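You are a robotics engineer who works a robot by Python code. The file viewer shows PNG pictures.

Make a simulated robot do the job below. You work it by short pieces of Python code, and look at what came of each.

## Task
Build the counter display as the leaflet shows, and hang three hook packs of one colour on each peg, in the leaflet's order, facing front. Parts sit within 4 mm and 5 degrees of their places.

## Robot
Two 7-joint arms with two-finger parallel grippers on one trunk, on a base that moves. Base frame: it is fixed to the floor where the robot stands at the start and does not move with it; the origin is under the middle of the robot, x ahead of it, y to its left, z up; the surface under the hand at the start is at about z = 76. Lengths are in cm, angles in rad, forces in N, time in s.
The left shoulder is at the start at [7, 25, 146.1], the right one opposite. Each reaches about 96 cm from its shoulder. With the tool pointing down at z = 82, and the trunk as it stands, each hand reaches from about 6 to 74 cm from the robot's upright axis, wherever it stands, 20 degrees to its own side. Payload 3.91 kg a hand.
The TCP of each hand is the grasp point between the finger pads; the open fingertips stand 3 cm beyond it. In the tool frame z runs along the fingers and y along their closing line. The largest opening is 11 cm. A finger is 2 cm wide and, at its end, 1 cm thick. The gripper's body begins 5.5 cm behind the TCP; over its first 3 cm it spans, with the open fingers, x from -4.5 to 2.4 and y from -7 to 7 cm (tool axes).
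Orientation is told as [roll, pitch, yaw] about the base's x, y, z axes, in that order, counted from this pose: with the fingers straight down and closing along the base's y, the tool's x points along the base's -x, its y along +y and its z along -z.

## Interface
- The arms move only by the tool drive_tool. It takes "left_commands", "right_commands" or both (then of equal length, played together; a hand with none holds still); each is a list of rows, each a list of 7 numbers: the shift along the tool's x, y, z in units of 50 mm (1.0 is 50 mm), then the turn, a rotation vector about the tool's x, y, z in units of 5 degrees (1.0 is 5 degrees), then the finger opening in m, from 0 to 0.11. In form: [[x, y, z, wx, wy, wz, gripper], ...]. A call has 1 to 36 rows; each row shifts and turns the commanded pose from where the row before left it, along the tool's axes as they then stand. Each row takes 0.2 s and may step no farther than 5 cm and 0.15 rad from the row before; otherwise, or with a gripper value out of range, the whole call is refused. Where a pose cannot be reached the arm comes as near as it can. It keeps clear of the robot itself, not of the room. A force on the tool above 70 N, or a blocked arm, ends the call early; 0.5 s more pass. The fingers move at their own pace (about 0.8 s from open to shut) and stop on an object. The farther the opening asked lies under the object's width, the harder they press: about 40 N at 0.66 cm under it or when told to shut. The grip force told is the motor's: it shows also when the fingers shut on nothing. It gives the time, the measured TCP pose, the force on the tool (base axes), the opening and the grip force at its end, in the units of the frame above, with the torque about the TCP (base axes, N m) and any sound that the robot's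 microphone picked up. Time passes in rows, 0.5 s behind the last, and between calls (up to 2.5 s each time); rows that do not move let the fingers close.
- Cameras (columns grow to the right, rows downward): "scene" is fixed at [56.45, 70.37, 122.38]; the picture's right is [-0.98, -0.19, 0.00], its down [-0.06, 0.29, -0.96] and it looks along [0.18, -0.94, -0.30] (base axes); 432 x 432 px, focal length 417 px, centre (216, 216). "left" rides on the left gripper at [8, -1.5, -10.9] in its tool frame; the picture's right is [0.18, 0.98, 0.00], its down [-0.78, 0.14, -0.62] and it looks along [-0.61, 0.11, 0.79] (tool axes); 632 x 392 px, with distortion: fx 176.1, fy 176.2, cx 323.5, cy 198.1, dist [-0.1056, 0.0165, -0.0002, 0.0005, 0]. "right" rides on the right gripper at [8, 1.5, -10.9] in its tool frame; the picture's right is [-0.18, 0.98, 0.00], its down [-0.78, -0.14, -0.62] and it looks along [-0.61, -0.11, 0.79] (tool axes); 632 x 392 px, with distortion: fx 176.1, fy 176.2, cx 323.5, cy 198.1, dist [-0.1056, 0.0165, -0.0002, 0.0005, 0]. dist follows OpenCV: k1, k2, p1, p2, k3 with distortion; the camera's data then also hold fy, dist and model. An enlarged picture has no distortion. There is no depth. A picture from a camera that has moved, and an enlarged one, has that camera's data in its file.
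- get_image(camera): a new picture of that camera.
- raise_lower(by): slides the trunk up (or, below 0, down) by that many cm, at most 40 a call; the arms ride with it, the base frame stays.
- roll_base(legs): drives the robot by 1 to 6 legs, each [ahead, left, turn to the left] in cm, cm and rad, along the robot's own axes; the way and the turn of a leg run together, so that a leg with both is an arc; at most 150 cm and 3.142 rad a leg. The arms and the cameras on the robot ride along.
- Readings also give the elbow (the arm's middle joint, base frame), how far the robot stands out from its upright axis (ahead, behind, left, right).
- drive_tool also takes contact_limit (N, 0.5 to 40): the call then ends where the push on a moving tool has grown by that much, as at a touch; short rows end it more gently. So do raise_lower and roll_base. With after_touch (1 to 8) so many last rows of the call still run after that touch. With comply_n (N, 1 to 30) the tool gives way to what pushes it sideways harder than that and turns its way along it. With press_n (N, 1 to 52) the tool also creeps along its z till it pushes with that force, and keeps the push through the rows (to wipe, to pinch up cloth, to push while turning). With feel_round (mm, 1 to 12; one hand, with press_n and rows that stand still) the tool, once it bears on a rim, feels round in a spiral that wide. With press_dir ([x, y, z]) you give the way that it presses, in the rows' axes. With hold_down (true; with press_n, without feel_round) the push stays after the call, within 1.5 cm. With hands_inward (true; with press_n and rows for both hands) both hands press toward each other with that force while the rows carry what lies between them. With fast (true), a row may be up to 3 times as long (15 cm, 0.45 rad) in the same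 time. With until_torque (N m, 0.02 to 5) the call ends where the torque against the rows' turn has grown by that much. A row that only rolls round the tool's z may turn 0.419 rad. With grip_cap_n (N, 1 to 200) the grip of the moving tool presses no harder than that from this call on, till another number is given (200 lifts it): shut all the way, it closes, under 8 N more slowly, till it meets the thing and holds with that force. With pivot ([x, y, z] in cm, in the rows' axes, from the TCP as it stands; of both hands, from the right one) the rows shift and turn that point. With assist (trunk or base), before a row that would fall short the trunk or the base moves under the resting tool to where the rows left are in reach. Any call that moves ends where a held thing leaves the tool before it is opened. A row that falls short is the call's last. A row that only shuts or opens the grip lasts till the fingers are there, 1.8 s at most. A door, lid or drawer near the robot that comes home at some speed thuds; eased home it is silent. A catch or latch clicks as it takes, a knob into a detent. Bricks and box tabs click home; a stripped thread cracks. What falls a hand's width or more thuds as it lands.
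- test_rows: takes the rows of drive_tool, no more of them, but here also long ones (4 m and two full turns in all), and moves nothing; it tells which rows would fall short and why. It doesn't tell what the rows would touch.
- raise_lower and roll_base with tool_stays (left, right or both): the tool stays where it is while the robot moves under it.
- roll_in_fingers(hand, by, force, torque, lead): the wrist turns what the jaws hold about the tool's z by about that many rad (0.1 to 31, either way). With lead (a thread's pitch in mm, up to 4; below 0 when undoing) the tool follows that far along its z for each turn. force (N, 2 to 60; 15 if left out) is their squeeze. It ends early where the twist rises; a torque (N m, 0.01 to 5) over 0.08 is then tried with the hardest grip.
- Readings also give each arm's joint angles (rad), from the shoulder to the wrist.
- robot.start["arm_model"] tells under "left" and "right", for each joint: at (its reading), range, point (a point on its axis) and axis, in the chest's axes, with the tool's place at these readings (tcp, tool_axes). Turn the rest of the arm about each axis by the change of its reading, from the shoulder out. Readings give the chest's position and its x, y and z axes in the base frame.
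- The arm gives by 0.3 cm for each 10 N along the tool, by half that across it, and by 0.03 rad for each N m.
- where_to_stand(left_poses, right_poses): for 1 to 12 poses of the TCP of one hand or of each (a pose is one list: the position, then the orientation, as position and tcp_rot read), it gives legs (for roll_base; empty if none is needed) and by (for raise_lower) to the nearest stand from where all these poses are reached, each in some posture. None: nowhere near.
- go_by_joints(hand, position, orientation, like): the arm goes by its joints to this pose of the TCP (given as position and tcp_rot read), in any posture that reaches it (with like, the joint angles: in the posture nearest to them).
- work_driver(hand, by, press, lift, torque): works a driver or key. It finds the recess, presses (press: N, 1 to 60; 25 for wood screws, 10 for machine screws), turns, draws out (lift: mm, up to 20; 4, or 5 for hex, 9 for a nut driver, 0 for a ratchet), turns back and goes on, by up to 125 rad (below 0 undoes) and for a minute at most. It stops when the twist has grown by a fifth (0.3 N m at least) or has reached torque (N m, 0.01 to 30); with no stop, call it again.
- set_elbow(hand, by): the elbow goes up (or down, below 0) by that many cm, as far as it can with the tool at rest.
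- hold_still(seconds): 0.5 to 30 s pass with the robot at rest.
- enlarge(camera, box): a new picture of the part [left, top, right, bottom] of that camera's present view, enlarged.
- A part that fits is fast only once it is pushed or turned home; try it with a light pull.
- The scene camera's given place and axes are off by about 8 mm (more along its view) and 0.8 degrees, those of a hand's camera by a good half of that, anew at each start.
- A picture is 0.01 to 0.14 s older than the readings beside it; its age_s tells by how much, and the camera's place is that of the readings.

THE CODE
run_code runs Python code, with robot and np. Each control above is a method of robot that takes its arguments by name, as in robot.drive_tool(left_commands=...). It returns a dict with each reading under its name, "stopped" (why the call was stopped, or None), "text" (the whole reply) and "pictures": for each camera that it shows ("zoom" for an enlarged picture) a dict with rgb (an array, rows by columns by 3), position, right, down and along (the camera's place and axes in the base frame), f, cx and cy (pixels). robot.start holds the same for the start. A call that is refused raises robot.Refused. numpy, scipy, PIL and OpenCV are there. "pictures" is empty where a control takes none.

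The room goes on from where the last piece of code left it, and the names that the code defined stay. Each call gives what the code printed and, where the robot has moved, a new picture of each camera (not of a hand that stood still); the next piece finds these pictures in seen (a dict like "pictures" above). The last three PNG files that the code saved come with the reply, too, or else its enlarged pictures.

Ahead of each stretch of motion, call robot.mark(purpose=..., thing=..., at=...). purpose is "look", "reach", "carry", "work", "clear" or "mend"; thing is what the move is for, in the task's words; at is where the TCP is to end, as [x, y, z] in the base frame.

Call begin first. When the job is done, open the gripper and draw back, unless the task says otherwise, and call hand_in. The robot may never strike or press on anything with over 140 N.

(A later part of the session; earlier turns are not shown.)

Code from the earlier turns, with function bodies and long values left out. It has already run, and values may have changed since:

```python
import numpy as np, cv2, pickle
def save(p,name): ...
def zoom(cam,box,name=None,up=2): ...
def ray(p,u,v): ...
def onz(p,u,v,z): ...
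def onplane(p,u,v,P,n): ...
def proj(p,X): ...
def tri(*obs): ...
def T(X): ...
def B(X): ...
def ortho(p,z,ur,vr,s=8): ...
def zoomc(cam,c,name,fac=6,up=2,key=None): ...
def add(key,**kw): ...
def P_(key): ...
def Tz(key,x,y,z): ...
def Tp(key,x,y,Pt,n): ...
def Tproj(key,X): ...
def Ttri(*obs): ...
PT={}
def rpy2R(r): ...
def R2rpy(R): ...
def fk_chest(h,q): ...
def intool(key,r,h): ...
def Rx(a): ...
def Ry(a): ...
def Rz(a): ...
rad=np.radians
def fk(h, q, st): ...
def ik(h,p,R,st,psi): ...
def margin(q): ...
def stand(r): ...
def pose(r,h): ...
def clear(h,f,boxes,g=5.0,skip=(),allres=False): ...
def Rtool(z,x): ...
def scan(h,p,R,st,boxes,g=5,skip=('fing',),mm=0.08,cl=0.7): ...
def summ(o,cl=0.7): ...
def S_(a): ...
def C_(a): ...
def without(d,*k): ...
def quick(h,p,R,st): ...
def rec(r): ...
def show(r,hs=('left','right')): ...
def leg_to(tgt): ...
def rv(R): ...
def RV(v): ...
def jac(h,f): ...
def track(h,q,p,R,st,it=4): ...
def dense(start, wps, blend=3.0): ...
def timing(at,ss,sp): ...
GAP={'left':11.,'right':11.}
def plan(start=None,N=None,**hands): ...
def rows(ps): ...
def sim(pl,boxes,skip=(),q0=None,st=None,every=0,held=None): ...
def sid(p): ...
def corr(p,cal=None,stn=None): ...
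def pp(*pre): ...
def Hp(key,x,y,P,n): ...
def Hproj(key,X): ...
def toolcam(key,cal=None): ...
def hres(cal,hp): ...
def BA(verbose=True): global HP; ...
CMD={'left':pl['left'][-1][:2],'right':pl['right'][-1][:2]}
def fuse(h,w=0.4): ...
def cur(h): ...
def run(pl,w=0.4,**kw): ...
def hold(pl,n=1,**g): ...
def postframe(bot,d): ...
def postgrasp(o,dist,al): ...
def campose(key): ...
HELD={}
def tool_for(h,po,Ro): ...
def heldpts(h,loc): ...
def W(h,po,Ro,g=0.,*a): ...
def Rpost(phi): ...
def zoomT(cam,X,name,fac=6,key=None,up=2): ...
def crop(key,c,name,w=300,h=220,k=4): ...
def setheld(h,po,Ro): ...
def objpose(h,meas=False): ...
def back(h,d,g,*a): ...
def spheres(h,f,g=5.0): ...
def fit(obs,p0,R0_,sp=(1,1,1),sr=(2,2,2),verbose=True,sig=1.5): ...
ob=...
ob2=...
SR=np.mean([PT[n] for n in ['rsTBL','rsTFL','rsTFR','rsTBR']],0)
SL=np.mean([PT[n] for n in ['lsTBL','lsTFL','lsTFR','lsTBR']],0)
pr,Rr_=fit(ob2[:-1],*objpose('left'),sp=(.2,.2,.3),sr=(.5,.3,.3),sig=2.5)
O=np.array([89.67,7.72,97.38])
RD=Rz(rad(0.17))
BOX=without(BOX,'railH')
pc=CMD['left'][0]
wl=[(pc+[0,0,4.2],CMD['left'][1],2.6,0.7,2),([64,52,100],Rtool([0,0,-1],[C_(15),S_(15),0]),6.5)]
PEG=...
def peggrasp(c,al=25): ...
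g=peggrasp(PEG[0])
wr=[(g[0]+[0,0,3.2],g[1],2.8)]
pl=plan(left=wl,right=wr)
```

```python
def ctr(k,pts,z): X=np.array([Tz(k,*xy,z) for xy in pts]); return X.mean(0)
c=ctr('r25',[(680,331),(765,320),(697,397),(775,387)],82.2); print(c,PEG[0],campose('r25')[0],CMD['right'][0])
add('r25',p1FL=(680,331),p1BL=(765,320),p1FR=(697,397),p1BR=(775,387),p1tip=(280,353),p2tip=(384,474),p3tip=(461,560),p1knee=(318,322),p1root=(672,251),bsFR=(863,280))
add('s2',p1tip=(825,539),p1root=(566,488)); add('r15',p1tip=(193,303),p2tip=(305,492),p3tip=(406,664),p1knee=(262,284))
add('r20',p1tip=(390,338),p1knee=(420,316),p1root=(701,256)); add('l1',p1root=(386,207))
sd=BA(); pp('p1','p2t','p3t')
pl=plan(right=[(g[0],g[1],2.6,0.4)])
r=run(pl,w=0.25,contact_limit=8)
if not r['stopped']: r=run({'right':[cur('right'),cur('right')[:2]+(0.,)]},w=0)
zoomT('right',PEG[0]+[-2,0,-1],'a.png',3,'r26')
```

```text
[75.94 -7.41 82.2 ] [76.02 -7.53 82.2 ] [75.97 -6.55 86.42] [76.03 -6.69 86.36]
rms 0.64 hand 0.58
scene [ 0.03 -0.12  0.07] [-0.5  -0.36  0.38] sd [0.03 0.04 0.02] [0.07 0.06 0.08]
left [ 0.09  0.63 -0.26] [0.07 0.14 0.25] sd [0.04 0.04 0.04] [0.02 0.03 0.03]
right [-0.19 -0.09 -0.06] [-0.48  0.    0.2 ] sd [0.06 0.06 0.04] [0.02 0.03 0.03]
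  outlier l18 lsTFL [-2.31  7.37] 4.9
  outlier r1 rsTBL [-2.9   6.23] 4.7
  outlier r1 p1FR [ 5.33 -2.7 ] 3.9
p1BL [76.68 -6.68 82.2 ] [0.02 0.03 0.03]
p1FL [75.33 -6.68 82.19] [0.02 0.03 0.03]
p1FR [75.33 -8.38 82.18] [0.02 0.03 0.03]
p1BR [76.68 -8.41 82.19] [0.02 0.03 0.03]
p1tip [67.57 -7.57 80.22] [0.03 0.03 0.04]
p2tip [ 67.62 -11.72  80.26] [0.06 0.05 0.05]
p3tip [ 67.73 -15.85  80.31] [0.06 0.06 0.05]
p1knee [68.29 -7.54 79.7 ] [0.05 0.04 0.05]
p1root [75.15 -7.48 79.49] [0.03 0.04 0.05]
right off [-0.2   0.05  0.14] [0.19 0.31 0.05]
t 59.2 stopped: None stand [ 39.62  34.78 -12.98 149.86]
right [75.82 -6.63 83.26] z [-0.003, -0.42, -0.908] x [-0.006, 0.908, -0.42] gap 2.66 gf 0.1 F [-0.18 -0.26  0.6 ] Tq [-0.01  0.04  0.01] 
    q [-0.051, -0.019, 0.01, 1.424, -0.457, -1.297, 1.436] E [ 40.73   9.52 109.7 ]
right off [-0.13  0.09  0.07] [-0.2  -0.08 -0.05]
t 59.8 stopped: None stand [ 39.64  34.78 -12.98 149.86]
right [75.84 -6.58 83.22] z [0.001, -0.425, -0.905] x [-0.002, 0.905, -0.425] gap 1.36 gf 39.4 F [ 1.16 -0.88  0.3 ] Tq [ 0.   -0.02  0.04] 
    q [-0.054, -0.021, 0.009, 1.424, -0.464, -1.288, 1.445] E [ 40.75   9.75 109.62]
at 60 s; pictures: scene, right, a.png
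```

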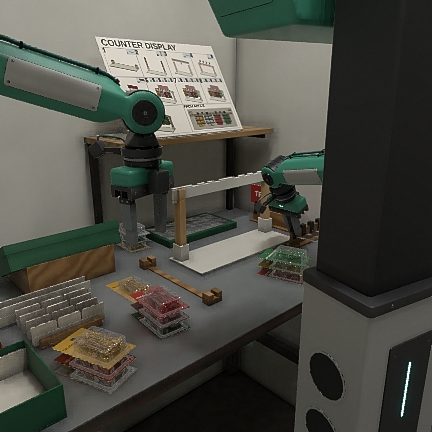

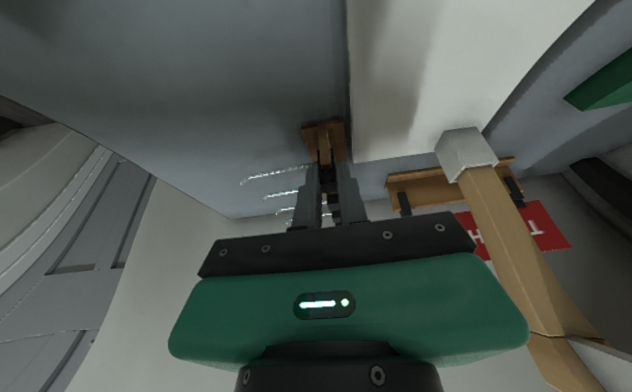

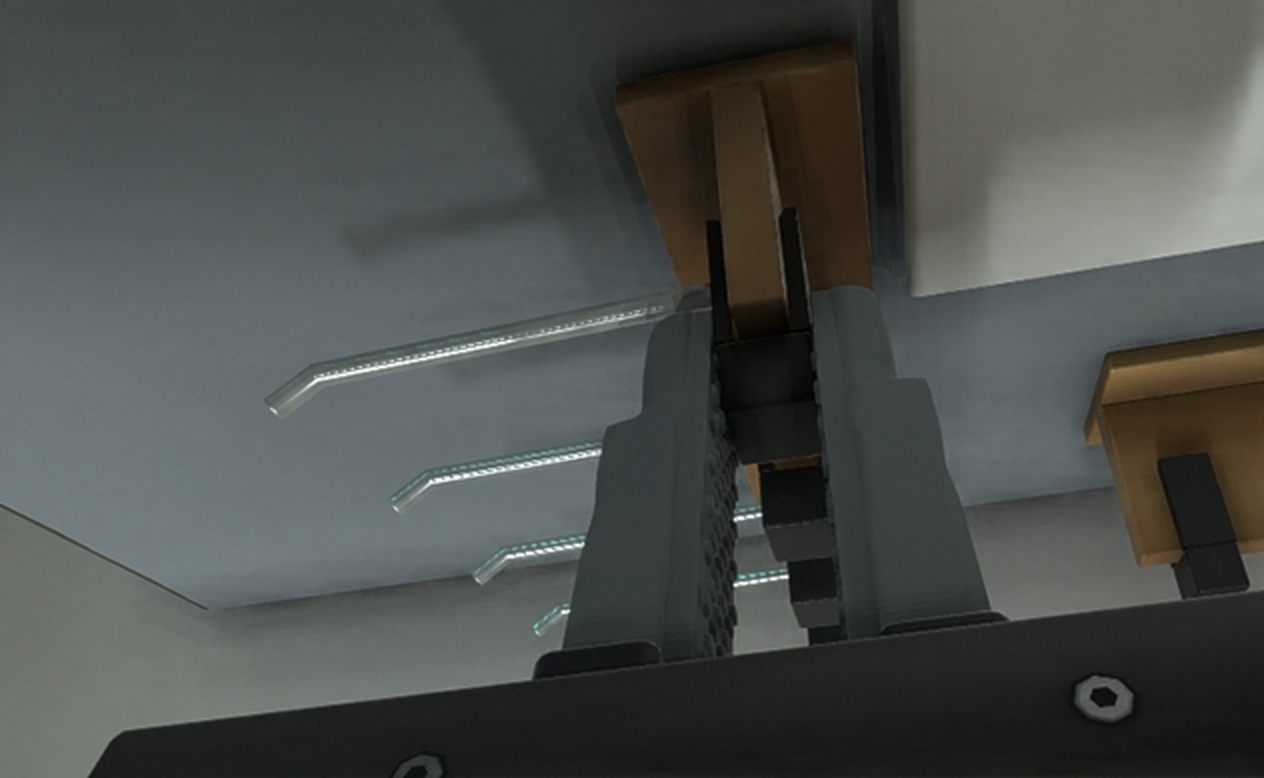

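```python
add('r26',bsFR=(913,296),p2tip=(398,508),p3tip=(480,580))
sd=BA(False)
PGM={'FL':(-.67,.85,0),'BL':(.67,.85,0),'FR':(-.67,-.85,0),'BR':(.67,-.85,0),'tip':(-8.44,0,-1.97),'knee':(-7.72,0,-2.5),'uF':(-.67,.85,-1.35),'uB':(.67,.85,-1.35),'lF':(-.67,.85,-3.65),'lB':(.67,.85,-3.65)}
pq,Rq=fit([('r26',PGM[n],xy) for n,xy in dict(FL=(724,412),BL=(817,400),FR=(740,464),BR=(823,456),tip=(272,409),knee=(318,376),uF=(715,344),uB=(811,331),lF=(706,222),lB=(796,207)).items()],PEG[0],RD,sp=(.15,.1,.04),sr=(.3,1,1),sig=2)
p,R=campose('r26'); HELD['right']=(R.T@(pq-p),R.T@Rq); print(HELD['right'],p,CMD['right'][0])
ob=[('s20',(-.35,19.7,0),(46,479)),('s20',(.35,19.7,0),(34,476)),('s20',(-.35,13,0),(187,451)),('s20',(-.35,11,0),(229,441)),('s20',(-.35,8.7,0),(274,433)),('s20',(-.35,7.3,0),(301,427)),('s20',(-.35,5,0),(345,419)),('s20',(-.35,3,0),(383,412)),('s20',(-.35,-3,0),(490,391)),('s20',(-.35,-5,0),(523,383)),('s20',(-.35,-7.3,0),(562,375)),('s20',(-.35,-8.7,0),(584,371)),('s20',(-.35,-11,0),(622,364)),('s20',(-.35,-13,0),(654,357))]
O,RDf=fit(ob,O,RD,sp=(.05,.2,.2),sr=(.2,.2,.15))
pegloc=[PGM[n] for n in PGM]+[(x,0,-2.6) for x in np.linspace(-8,0,9)]+[(x,-.85,-3.65) for x in(-.67,.67)]
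def notch(v,dz=0): return O+RD@[0,v,0.95+dz]
def pegcarry(c,v):
    return [W('right',c+[0,0,3.3],RD,0,0.5,1.2),W('right',[80,0.6*v+0.4*c[1]+4,101],RD,0,1,7),W('right',notch(v,4.3),RD,0,1,1),W('right',notch(v,3.3),RD,0,0.4)]
BX=without(BOX,'pegs')
pl=plan(right=pegcarry(PEG[0],12)); q=sim(pl,BX,every=4,held={'right':heldpts('right',pegloc)})
```

```text
fit [75.97 -7.62 82.21] d [-0.05 -0.09  0.01] [ 0.01  0.31 -0.69] sd [0.01 0.05 0.03] [0.28 0.24 0.33] res [0, 3, -1, 1, 2, 4, 2, 1, 1, -1, -1, 0, 3, -6, -5, -7, 2, 0, -6, 1]
(array([-0.48, -0.  ,  1.25]), array([[-0.01,  0.91, -0.42],
       [ 1.  ,  0.01,  0.  ],
       [ 0.01, -0.42, -0.91]])) [75.97 -6.65 83.14] [75.97 -6.67 83.15]
fit [89.68  7.77 97.36] d [ 0.01  0.05 -0.02] [-0.04  0.    0.1 ] sd [0.05 0.05 0.02] [0.08 0.2  0.11] res [-1, 0, -1, 0, 1, -1, 0, 1, 0, 0, 1, 1, 0, 0, 0, -1, 0, -1, 1, 0, 0, 1, 1, 0, 0, 0, 0, 0]
    0 [75.97 -6.67 83.15] [-0.05 -0.02  0.01  1.41 -0.46 -1.29  1.44] [ 41.09   9.6  109.82]
    4 [76.58 -4.29 88.67] [-0.08 -0.05 -0.02  1.59 -0.49 -1.42  1.4 ] [ 40.31  11.22 109.88]
    8 [79.02  5.23 98.01] [-0.06 -0.2  -0.17  1.78 -0.64 -1.67  1.39] [ 42.24  16.82 110.64]
    12 [ 85.09  15.28 102.78] [ 0.07 -0.36 -0.29  1.65 -0.78 -1.79  1.47] [ 48.58  21.95 112.81]
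    16 [ 89.63  20.74 102.54] [ 0.2  -0.39 -0.36  1.44 -0.73 -1.81  1.63] [ 53.43  22.15 114.24]
right rows 16 margin 0.01 err 0.0 q [ 0.2  -0.39 -0.36  1.44 -0.73 -1.81  1.63] E [ 53.43  22.15 114.24] {'held-rail': (0.6, '', 16), 'rail': (2.1, 'fing', 16), 'shelf': (2.4, 'body', 16), 'held-table': (2.5, '', 0), 'held-base': (2.5, '', 0)}
arm-arm 17.5
at 60 s; pictures: none, as the robot has not moved
```

```python
pl=plan(right=pegcarry(PEG[0],12),N=19)
t=robot.test_rows(right_commands=rows(pl['right']))['text']; print(t)
if t.startswith('every'):
    robot.mark(purpose='carry',thing='first peg',at=list(B(W('right',notch(12),RD)[0])))
    r=run(pl,w=0.3)
    zoomT('right',notch(12,0.5)+[-1.5,0,0],'a.png',3,'r27'); zoomT('scene',notch(12,0)+[-2,0,0],'b.png',6,'s21')
```

```text
every row is in reach
right off [ 0.19 -0.05 -0.05] [ 0.11 -0.1  -0.03]
t 64.0 stopped: None stand [ 39.66  34.96 -12.98 149.96]
right [ 89.82  20.69 102.49] z [0.011, -0.423, -0.906] x [-0.009, 0.906, -0.423] gap 1.35 gf 40.1 F [ 0.94  0.08 -1.  ] Tq [-0.02 -0.02 -0.03] 
    q [0.337, -0.148, -0.66, 1.447, -0.333, -1.96, 1.89] E [ 56.6   12.75 113.3 ]
at 64 s; pictures: scene, right, a.png, b.png
```

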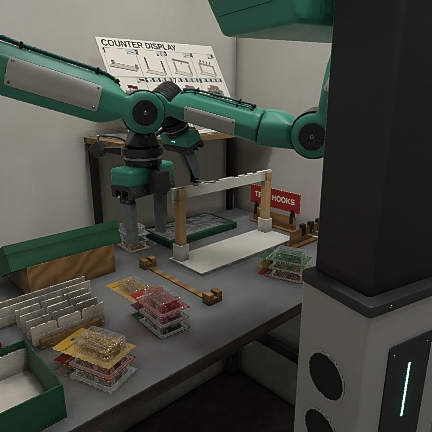

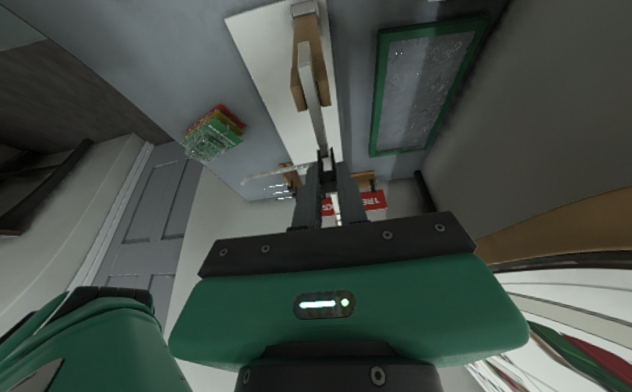

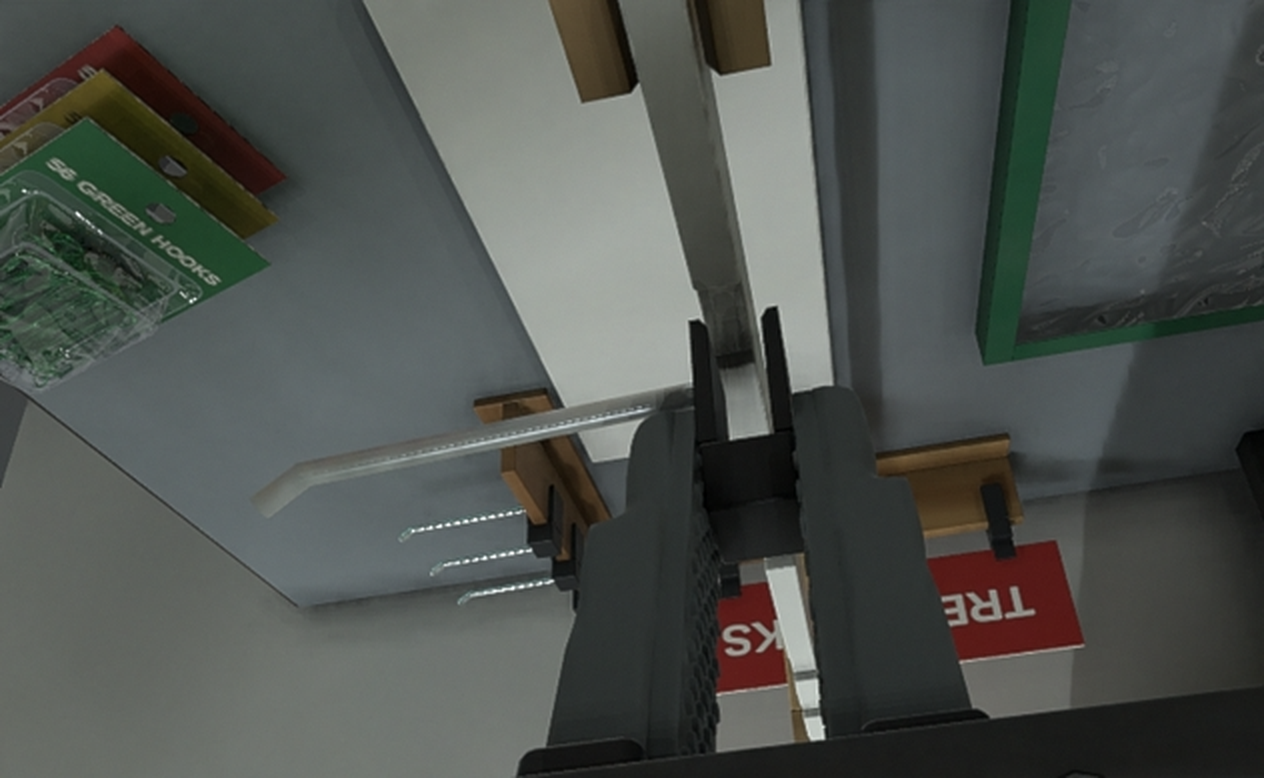

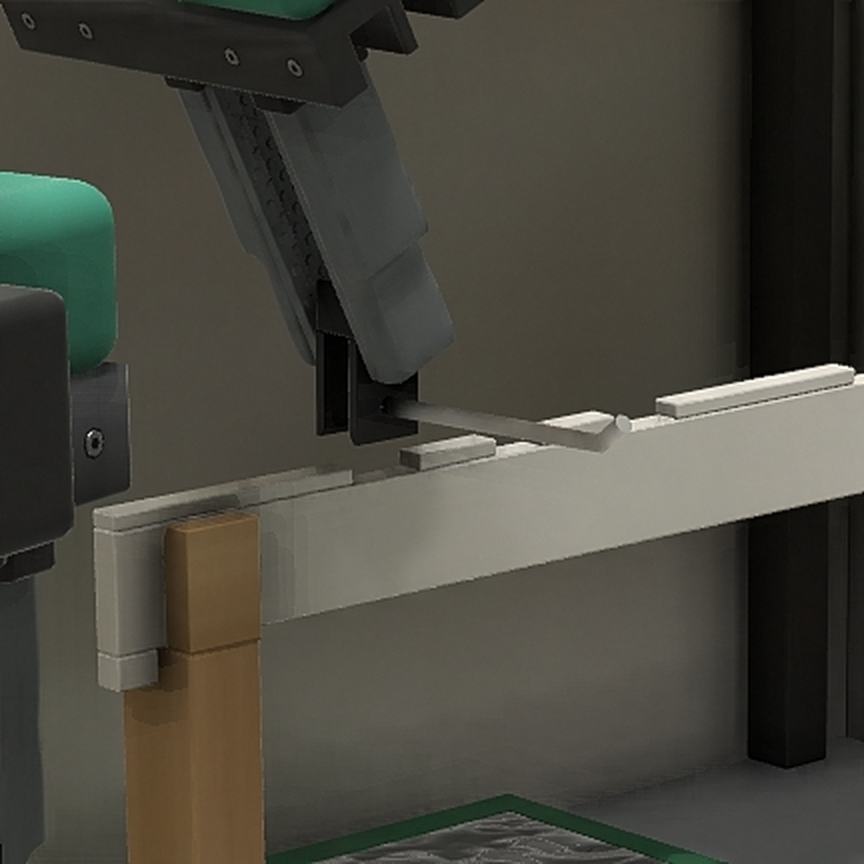

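```python
obr=[('r27',(-.35,13,0),(694,289)),('r27',(.35,13,0),(741,284)),('r27',(-.35,11,0),(719,369)),('r27',(.35,11,0),(752,364)),('r27',(-1.28,16.52,-.4),(582,102)),('r27',(1.28,16.52,-.4),(770,64)),
('s21',(-.35,19.7,0),(115,516)),('s21',(.35,19.7,0),(94,512)),('s21',(-.35,13,0),(352,471)),('s21',(-.35,11,0),(420,451)),('s21',(.35,11,0),(400,448)),('s21',(-.35,8.7,0),(495,438)),('s21',(-.35,3,0),(676,399)),('s21',(-.35,-3,0),(855,368))]
Of,RDf=fit(obr,O,RD,sp=(.2,.2,.2),sr=(.2,.2,.15),sig=2)
obp=[('r27',PGM[n],xy) for n,xy in dict(lF=(690,322),lB=(777,307),uF=(698,444),uB=(792,433),FL=(707,512),FR=(722,562),BR=(805,553),tip=(260,507),knee=(302,474)).items()]+[('s21',PGM['lF'],(357,446)),('s21',(-.67,-.85,-3.65),(417,434)),('s21',PGM['lB'],(317,433)),('s21',PGM['tip'],(623,425)),('s21',PGM['BL'],(316,283))]
pq,Rq=fit(obp,*objpose('right'),sp=(.2,.2,.2),sr=(1,1,1),sig=2)
print(np.degrees(rv(Rq@RDf.T)), pq-(Of+RDf@[0,12,.95]), pq+Rq@[0,0,-3.65]-(Of+RDf@[0,12,.95]))
```

```text
fit [89.71  7.71 97.39] d [ 0.03 -0.06  0.03] [-0.06 -0.    0.1 ] sd [0.03 0.02 0.03] [0.12 0.2  0.12] res [4, 3, -1, 1, -1, 1, 4, 0, 0, -6, -1, -5, -1, -1, 1, -3, 1, -4, 1, 3, 1, 1, 2, 0, 1, 3, 0, -1]
fit [ 89.8   19.79 101.57] d [ 0.09  0.03 -0.03] [ 0.48 -0.37  0.35] sd [0.01 0.04 0.02] [0.59 0.22 0.27] res [1, -1, -4, 0, 2, -7, -4, -9, -1, 2, 2, 5, 2, 2, 0, -2, 1, -1, 1, -2, -1, 0, 3, 1, -1, -2, 3, -8]
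[ 0.57 -0.4   0.24] [0.14 0.08 3.24] [ 0.17  0.11 -0.41]
at 64 s; pictures: none, as the robot has not moved
```

```python
def seat(v,pq,Rq,Of,RDf,h='right',h0=0.95,pre=2.75,lim=6):
    setheld(h,pq,Rq); c=Of+RDf@[0,v,h0]
    pl=plan(**{h:[W(h,c+[0,0,pre],RDf,0,0.15,0.2),W(h,c+[0,0,-0.15],RDf,0,0.17)]})
    r=run(pl,w=0,contact_limit=lim); print('end',objpose(h,True)[0]-c); return r
r=seat(12,pq,Rq,Of,RDf)
zoomT('right',notch(12,0)+[-1.5,0,0],'a.png',3,'r28'); zoomT('scene',notch(12,0)+[-2,0,0],'b.png',6,'s22')
```

```text
right off [-0.03 -0.04 -0.07] [ 0.3  -0.06  0.25]
t 65.8 stopped: None stand [ 39.66  34.97 -12.98 149.96]
right [89.52 20.62 99.06] z [0.005, -0.429, -0.903] x [-0.013, 0.903, -0.429] gap 1.35 gf 39.7 F [ 0.74 -0.32 -0.4 ] Tq [-0.01 -0.01  0.  ] 
    q [0.318, -0.15, -0.658, 1.377, -0.34, -1.888, 1.913] E [ 55.9   12.53 113.18]
end [-0.03 -0.03 -0.22]
at 66 s; pictures: scene, right, a.png, b.png
```

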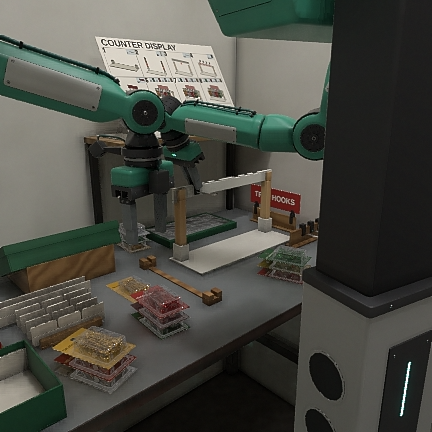

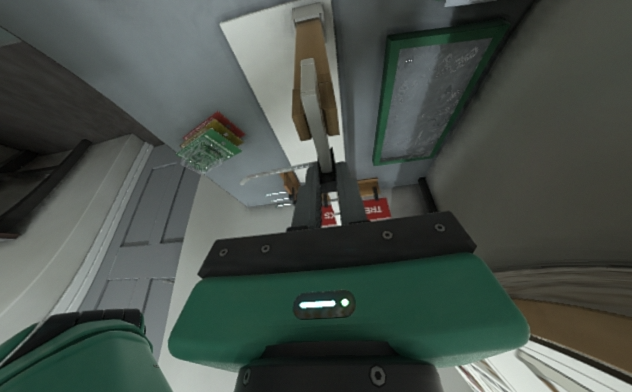

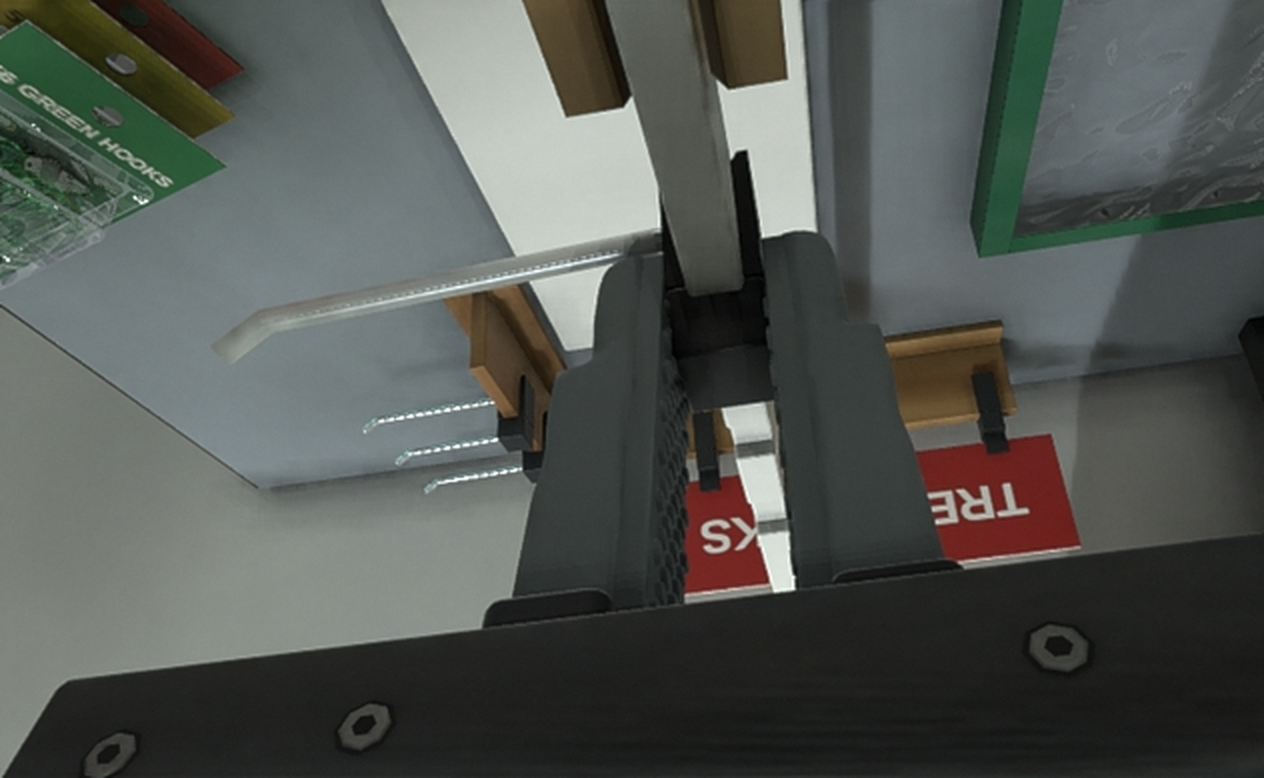

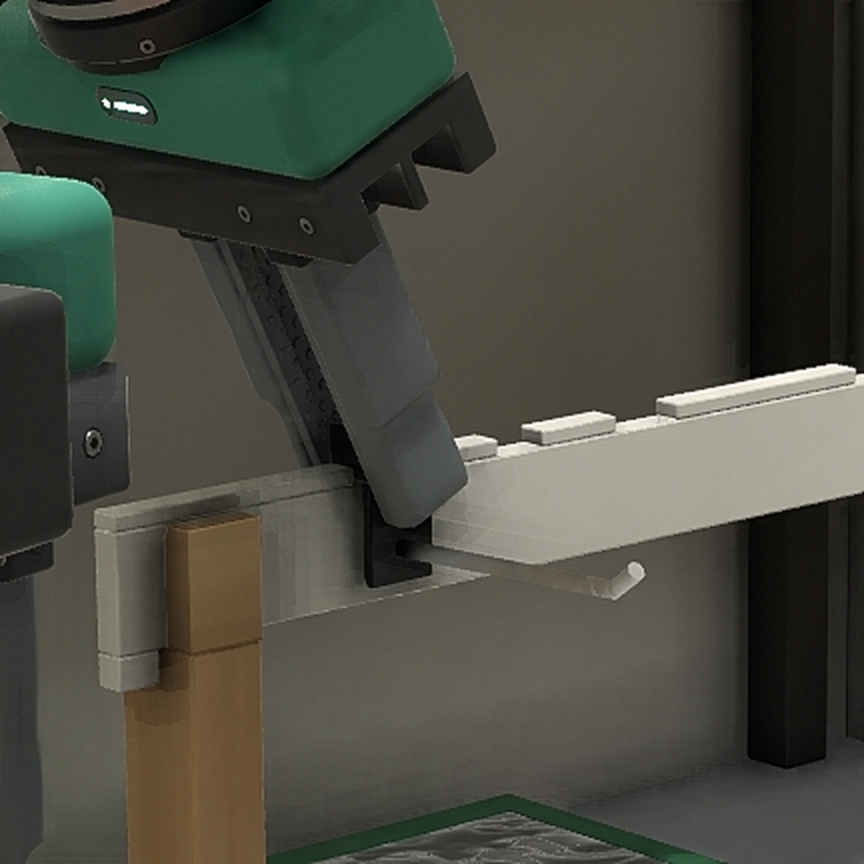

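```python
O=np.array([89.69,7.73,97.38]); RD=Rz(rad(0.22))
def notch(v,dz=0): return O+RD@[0,v,0.8+dz]
def pegbox(v): c=notch(v); return ([81,c[1]-.25,95.1],[89.3,c[1]+.25,96.4]),([89,c[1]-.85,94.5],[90.4,c[1]+.85,98.25])
def release(h,g,thing):
    robot.mark(purpose='clear',thing=thing,at=list(B(CMD[h][0]+[0,0,3])))
    GAP[h]=g; return run({h:[cur(h),cur(h)]},w=0)
def topeg(i,thing,al=25):
    g=peggrasp(PEG[i],al); p,R=CMD['right']
    wr=[(p+[0,0,3.3],R,2.8,0.6,1.5),([77,0.45*p[1]+0.55*g[0][1]+2,101],R,2.8,1,7),(g[0]+[0,0,3.2],g[1],2.8)]
    pl=plan(right=wr); q=sim(pl,BOX)
    robot.mark(purpose='reach',thing=thing,at=list(B(g[0])))
    r=run(pl,w=0.3); return g
BOX['w1'],BOX['k1']=pegbox(12)
release('right',2.8,'first peg')
g=topeg(1,'second peg')
zoomT('right',PEG[1]+[-2,-1,-1],'a.png',3,'r29'); zoomT('scene',notch(12,0)+[-2,0,0],'b.png',6,'s23')
print(Tproj('r29',np.array([PEG[1]+PGM[n] for n in ['FL','BL','FR','BR','tip']])))
```

```text
right off [-0.1   0.05  0.05] [0.24 0.09 0.18]
t 66.4 stopped: None stand [ 39.66  34.97 -12.98 149.96]
right [89.46 20.71 99.18] z [0.002, -0.43, -0.903] x [-0.013, 0.903, -0.43] gap 2.88 gf 0.0 F [0.16 0.12 0.4 ] Tq [-0.03  0.02  0.01] 
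    q [0.318, -0.15, -0.658, 1.375, -0.34, -1.887, 1.913] E [ 55.9   12.53 113.18]
right rows 16 margin 0.02 err 0.0 q [ 0.02  0.38 -0.37  1.49 -0.08 -1.43  1.73] E [ 40.14  -5.17 112.52] {'w1': (-0.3, 'fing', 0), 'k1': (0.5, 'fing', 0), 'rail': (0.9, 'fing', 1), 'pegs': (1.2, 'fing', 16), 'shelf': (2.5, 'body', 2)}
arm-arm 22.0
right off [0.01 0.07 0.  ] [ 0.02  0.   -0.09]
t 70.0 stopped: None stand [ 39.61  34.76 -12.98 149.88]
right [ 76.05 -10.8   86.32] z [0.001, -0.422, -0.906] x [-0.001, 0.906, -0.422] gap 2.88 gf 0.1 F [ 0.92 -1.06  0.5 ] Tq [ 0.02 -0.01 -0.01] 
    q [0.009, 0.375, -0.368, 1.499, -0.079, -1.435, 1.733] E [ 39.73  -5.08 112.51]
[[701.84 373.93]
 [784.11 360.17]
 [719.05 437.32]
 [794.18 425.33]
 [295.92 390.58]]
at 70 s; pictures: scene, right, a.png, b.png
```

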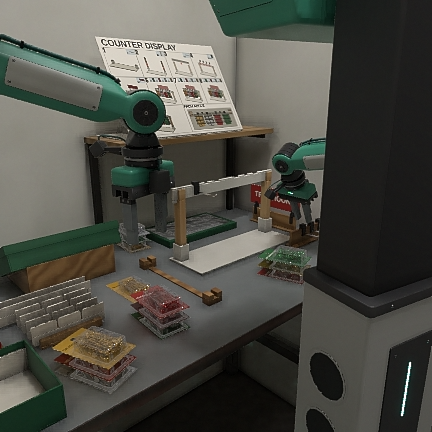

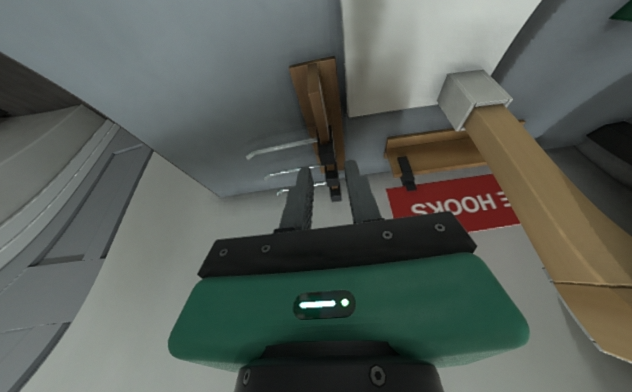

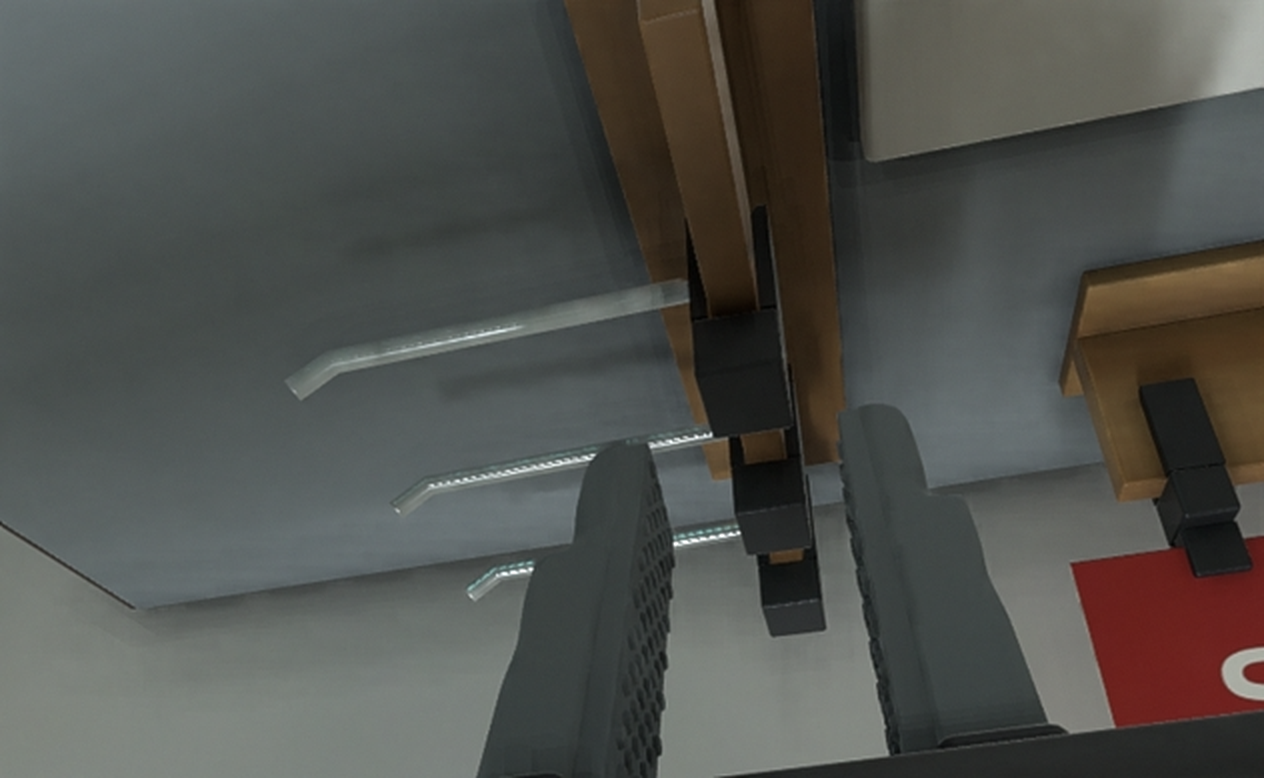

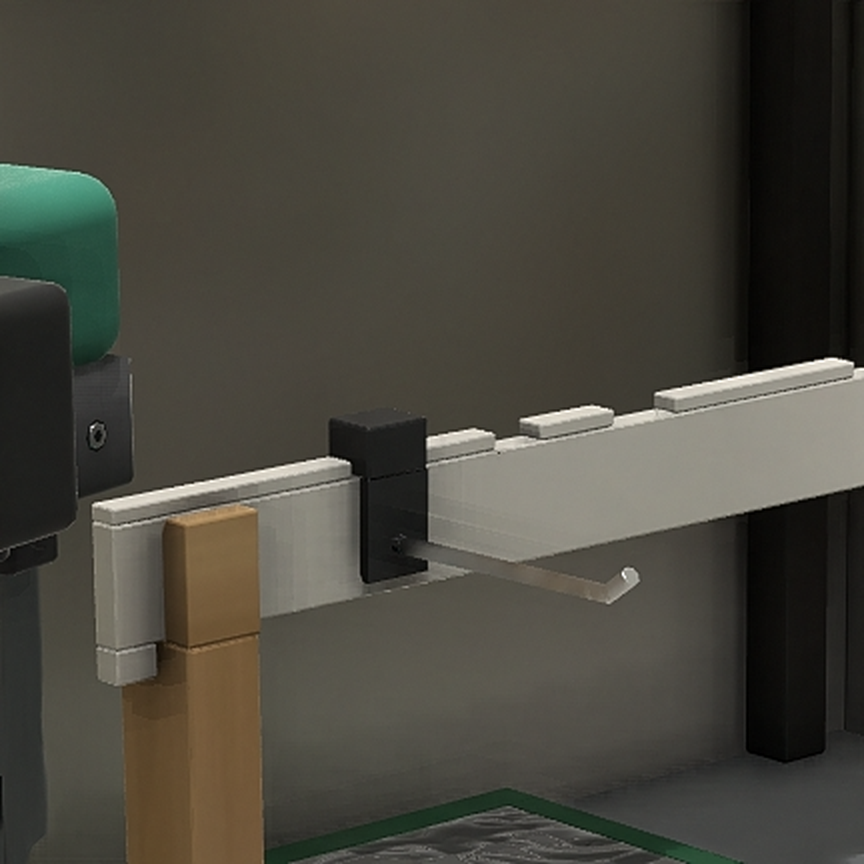

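```python
PGM['uF']=(-.67,.85,-1.22); PGM['uB']=(.67,.85,-1.22)
def grabpeg(i,g,v,thing):
    pl=plan(right=[(g[0],g[1],2.6,0.4)])
    r=run(pl,w=0.25,contact_limit=8)
    if r['stopped']: return False
    r=run({'right':[cur('right'),cur('right')[:2]+(0.,)]},w=0)
    if not 1.2<r['right_finger_gap']<1.5: return False
    c=PEG[i].copy(); c[0]=CMD['right'][0][0]; setheld('right',c,RD)
    wr=[W('right',c+[0,0,3.3],RD,0,0.5,1.2),W('right',[79,0.6*(v+7.7)+0.4*c[1],101.5],RD,0,1,7),W('right',notch(v,4.4),RD,0,1,1),W('right',notch(v,3.4),RD,0,0.4)]
    pl=plan(right=wr); pl=plan(right=wr,N=len(pl['right'])+1); q=sim(pl,without(BOX,'pegs'),held={'right':heldpts('right',pegloc)})
    robot.mark(purpose='carry',thing=thing,at=list(B(W('right',notch(v),RD)[0])))
    r=run(pl,w=0.3); return True
if grabpeg(1,g,4,'second peg'):
    zoomT('right',notch(4,0.5)+[-1.5,0,0],'a.png',3,'r30'); zoomT('scene',notch(4,0)+[-2,0,0],'b.png',6,'s24')
```

```text
right off [-0.08 -0.11 -0.03] [0.08 0.16 0.06]
t 71.7 stopped: None stand [ 39.63  34.78 -12.98 149.88]
right [ 75.96 -10.98  83.09] z [-0.001, -0.421, -0.907] x [-0.005, 0.907, -0.421] gap 2.66 gf 0.0 F [-0.22 -0.04  0.  ] Tq [ 0.01  0.03 -0.02] 
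    q [0.03, 0.361, -0.393, 1.395, -0.087, -1.356, 1.758] E [ 40.63  -4.86 112.19]
right off [-0.04  0.02  0.2 ] [0.06 0.12 0.05]
t 72.3 stopped: None stand [ 39.64  34.77 -12.98 149.88]
right [ 75.98 -10.88  83.31] z [-0.001, -0.421, -0.907] x [-0.005, 0.907, -0.421] gap 1.39 gf 40.8 F [ 0.98 -0.14 -0.3 ] Tq [ 0.04  0.   -0.02] 
    q [0.031, 0.36, -0.394, 1.391, -0.087, -1.356, 1.758] E [ 40.92  -5.18 112.03]
right rows 17 margin 0.02 err 0.0 q [ 0.34 -0.01 -0.6   1.52 -0.25 -1.95  1.82] E [ 55.87   7.09 112.8 ] {'held-rail': (0.6, '', 17), 'rail': (2.0, 'fing', 17), 'shelf': (2.3, 'body', 16), 'held-table': (2.5, '', 0), 'held-base': (2.5, '', 0)}
arm-arm 29.0
right off [ 0.09 -0.17 -0.04] [0.06 0.01 0.1 ]
t 76.1 stopped: None stand [ 39.68  35.   -12.98 149.99]
right [ 89.77  12.38 102.45] z [0.001, -0.421, -0.907] x [-0.005, 0.907, -0.421] gap 1.39 gf 40.4 F [ 0.42 -0.06 -0.1 ] Tq [0.   0.01 0.03] 
    q [0.339, -0.012, -0.592, 1.532, -0.253, -1.955, 1.815] E [ 55.56   7.27 113.21]
at 76 s; pictures: scene, right, a.png, b.png
```

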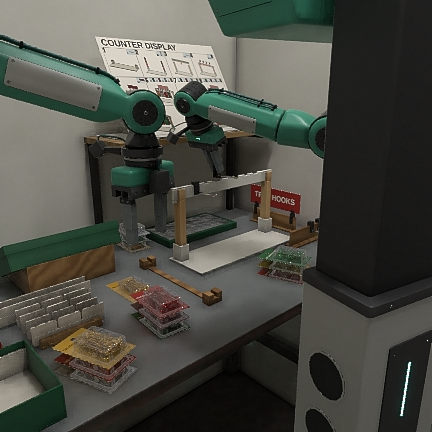

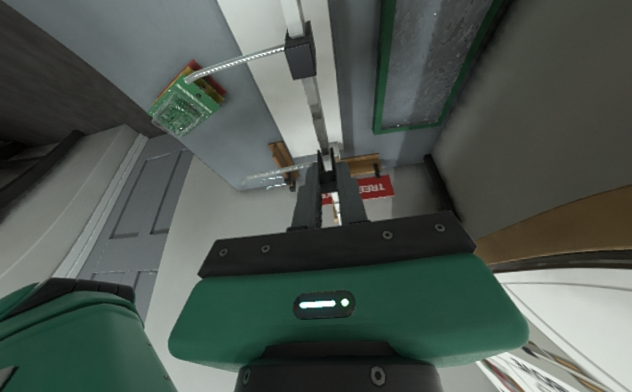

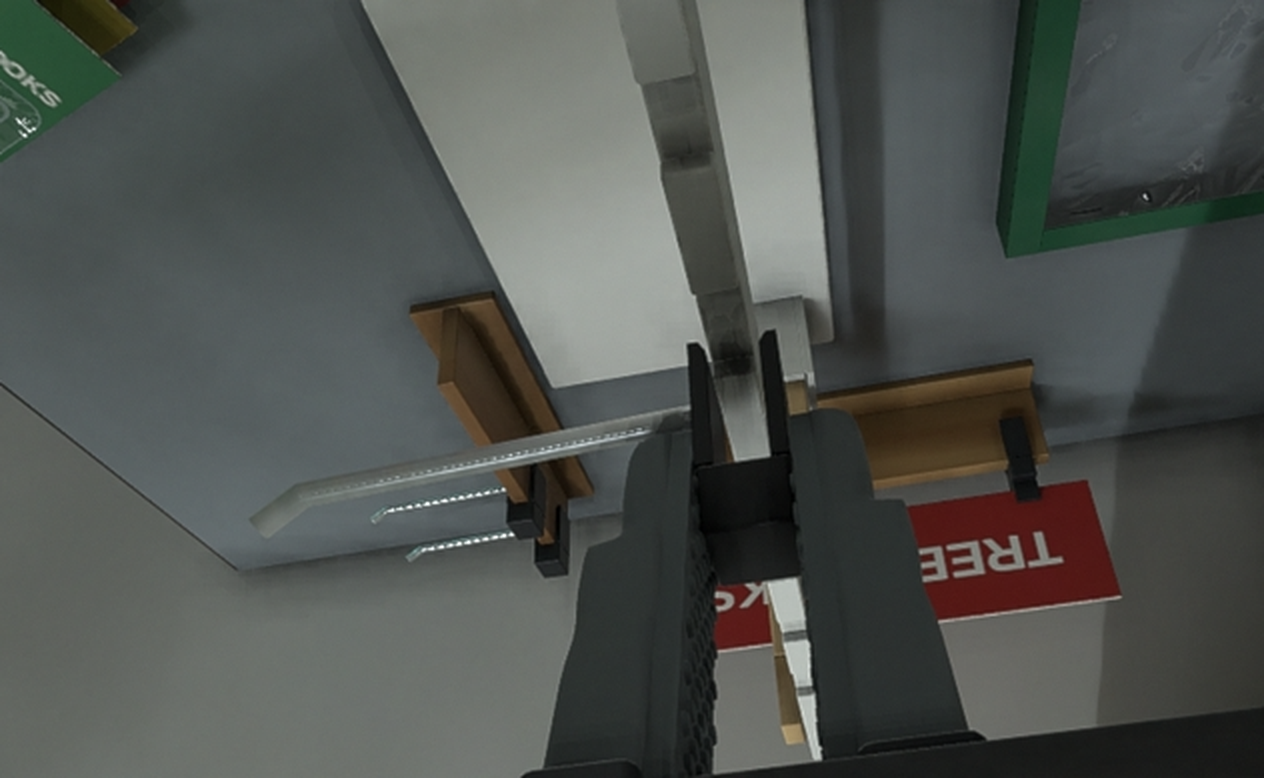

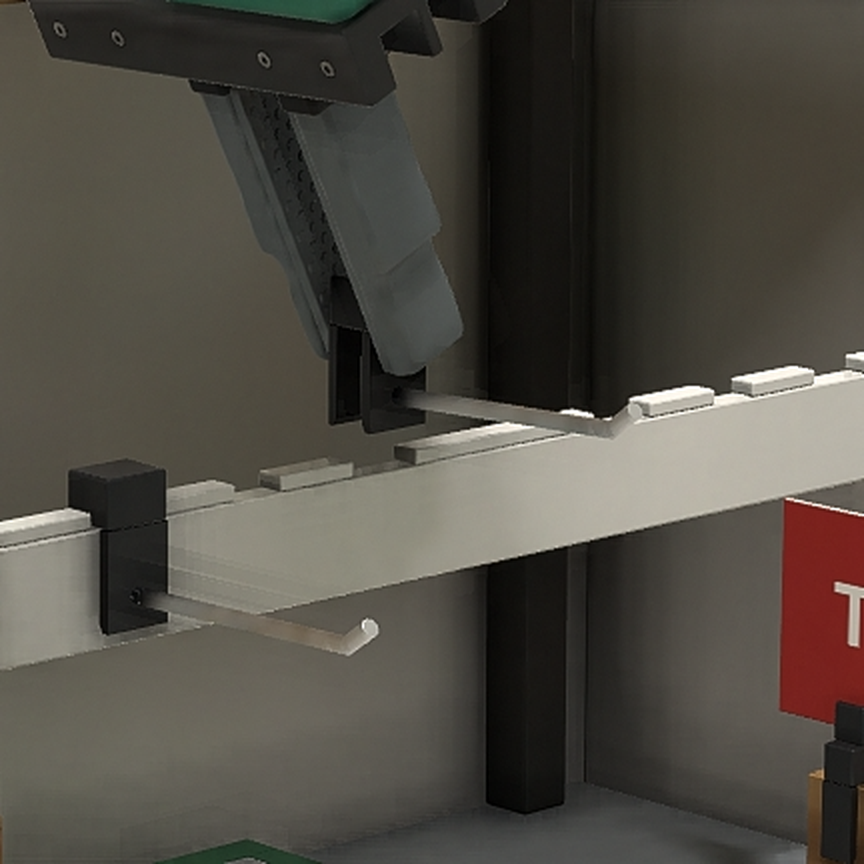

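```python
zoomT('right',notch(12)+[-4,0,-1.5],'c.png',3.5,'r31')
def align(v,obr,obp):
    Of,RDf=fit(obr,O,RD,sp=(.2,.2,.2),sr=(.15,.2,.1),sig=2)
    pq,Rq=fit(obp,*objpose('right'),sp=(.2,.2,.2),sr=(1,1,1),sig=2)
    d=pq+Rq@[0,0,-2]-(Of+RDf@[0,v,0]); print('tilt',np.degrees(rv(Rq@RDf.T)),'offset',d)
    return pq,Rq,Of,RDf,np.hypot(*d[:2])<0.35
obr=[('r30',(-.35,8.7,0),(636,85)),('r30',(.35,8.7,0),(693,74)),('r30',(-.35,7.3,0),(660,170)),('r30',(.35,7.3,0),(712,163)),('r30',(-.35,5,0),(693,295)),('r30',(.35,5,0),(738,288)),('r30',(-.35,3,0),(717,378)),('r30',(.35,3,0),(753,373)),
('s24',(-.35,8.7,0),(235,484)),('s24',(-.35,7.3,0),(279,474)),('s24',(.35,7.3,0),(259,471)),('s24',(-.35,5,0),(353,461)),('s24',(-.35,3,0),(415,449)),('s24',(.35,3,0),(395,446)),('s24',(-.35,-5,0),(650,399)),('s24',(-.35,-7.3,0),(714,388)),('s24',(-.35,-8.7,0),(751,380)),('s24',(-.35,-11,0),(814,368))]
obp=[('r30',PGM[n],xy) for n,xy in dict(lF=(688,344),lB=(775,329),uF=(696,467),uB=(790,455),FL=(705,535),FR=(719,585),BR=(803,577),tip=(258,529),knee=(300,494)).items()]+[('s24',PGM['lF'],(369,434)),('s24',(-.67,-.85,-3.65),(426,423)),('s24',PGM['lB'],(329,422)),('s24',PGM['tip'],(635,411)),('s24',PGM['BL'],(329,278))]
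a=align(4,obr,obp)
if a[-1]:
    r=seat(4,*a[:4],h0=0.8,pre=2.9)
    zoomT('scene',notch(4,0)+[-2,0,0],'b.png',6,'s25')
```

```text
fit [89.64  7.82 97.41] d [-0.05  0.09  0.03] [-0.11  0.    0.04] sd [0.01 0.02 0.02] [0.1  0.2  0.08] res [3, -1, -1, 0, 2, 6, -1, 4, 0, 0, -2, -1, -3, -2, 0, -4, -1, 0, 0, 1, 0, 0, -1, 0, -1, -1, -1, -2, 0, 2, 0, 0, 1, 0, 0, 0]
fit [ 89.75  11.55 101.68] d [ 0.05 -0.12  0.12] [ 0.17 -0.04 -0.29] sd [0.01 0.04 0.02] [0.55 0.23 0.3 ] res [1, -1, -5, 1, 2, -1, -4, -2, -2, 0, 2, 3, 1, 0, 1, -3, 2, 0, 1, -1, -3, 0, 3, 2, -3, -3, 3, -7]
tilt [ 0.3  -0.04 -0.3 ] offset [ 0.13 -0.26  2.28]
right off [0.04 0.07 0.66] [ 0.34 -0.03 -0.24]
t 78.3 stopped: stopped in row 7 (right hand): the force on the tool changed by as much as was asked; the commanded pose now lies on the row's line, as far along as the tool got stand [ 39.71  35.01 -12.98 149.99]
right [89.6  12.83 99.51] z [0.001, -0.421, -0.907] x [-0.005, 0.907, -0.421] gap 1.39 gf 39.2 F [-0.32 -0.24  0.4 ] Tq [0.01 0.02 0.  ] 
    q [0.316, -0.021, -0.593, 1.471, -0.265, -1.883, 1.838] E [ 54.89   7.59 112.4 ]
["stopped in row 7 (right hand): the force on the tool changed by as much as was asked; the commanded pose now lies on the row's line, as far along as the tool got"]
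end [0.03 0.07 0.51]
at 78 s; pictures: scene, right, c.png, b.png
```

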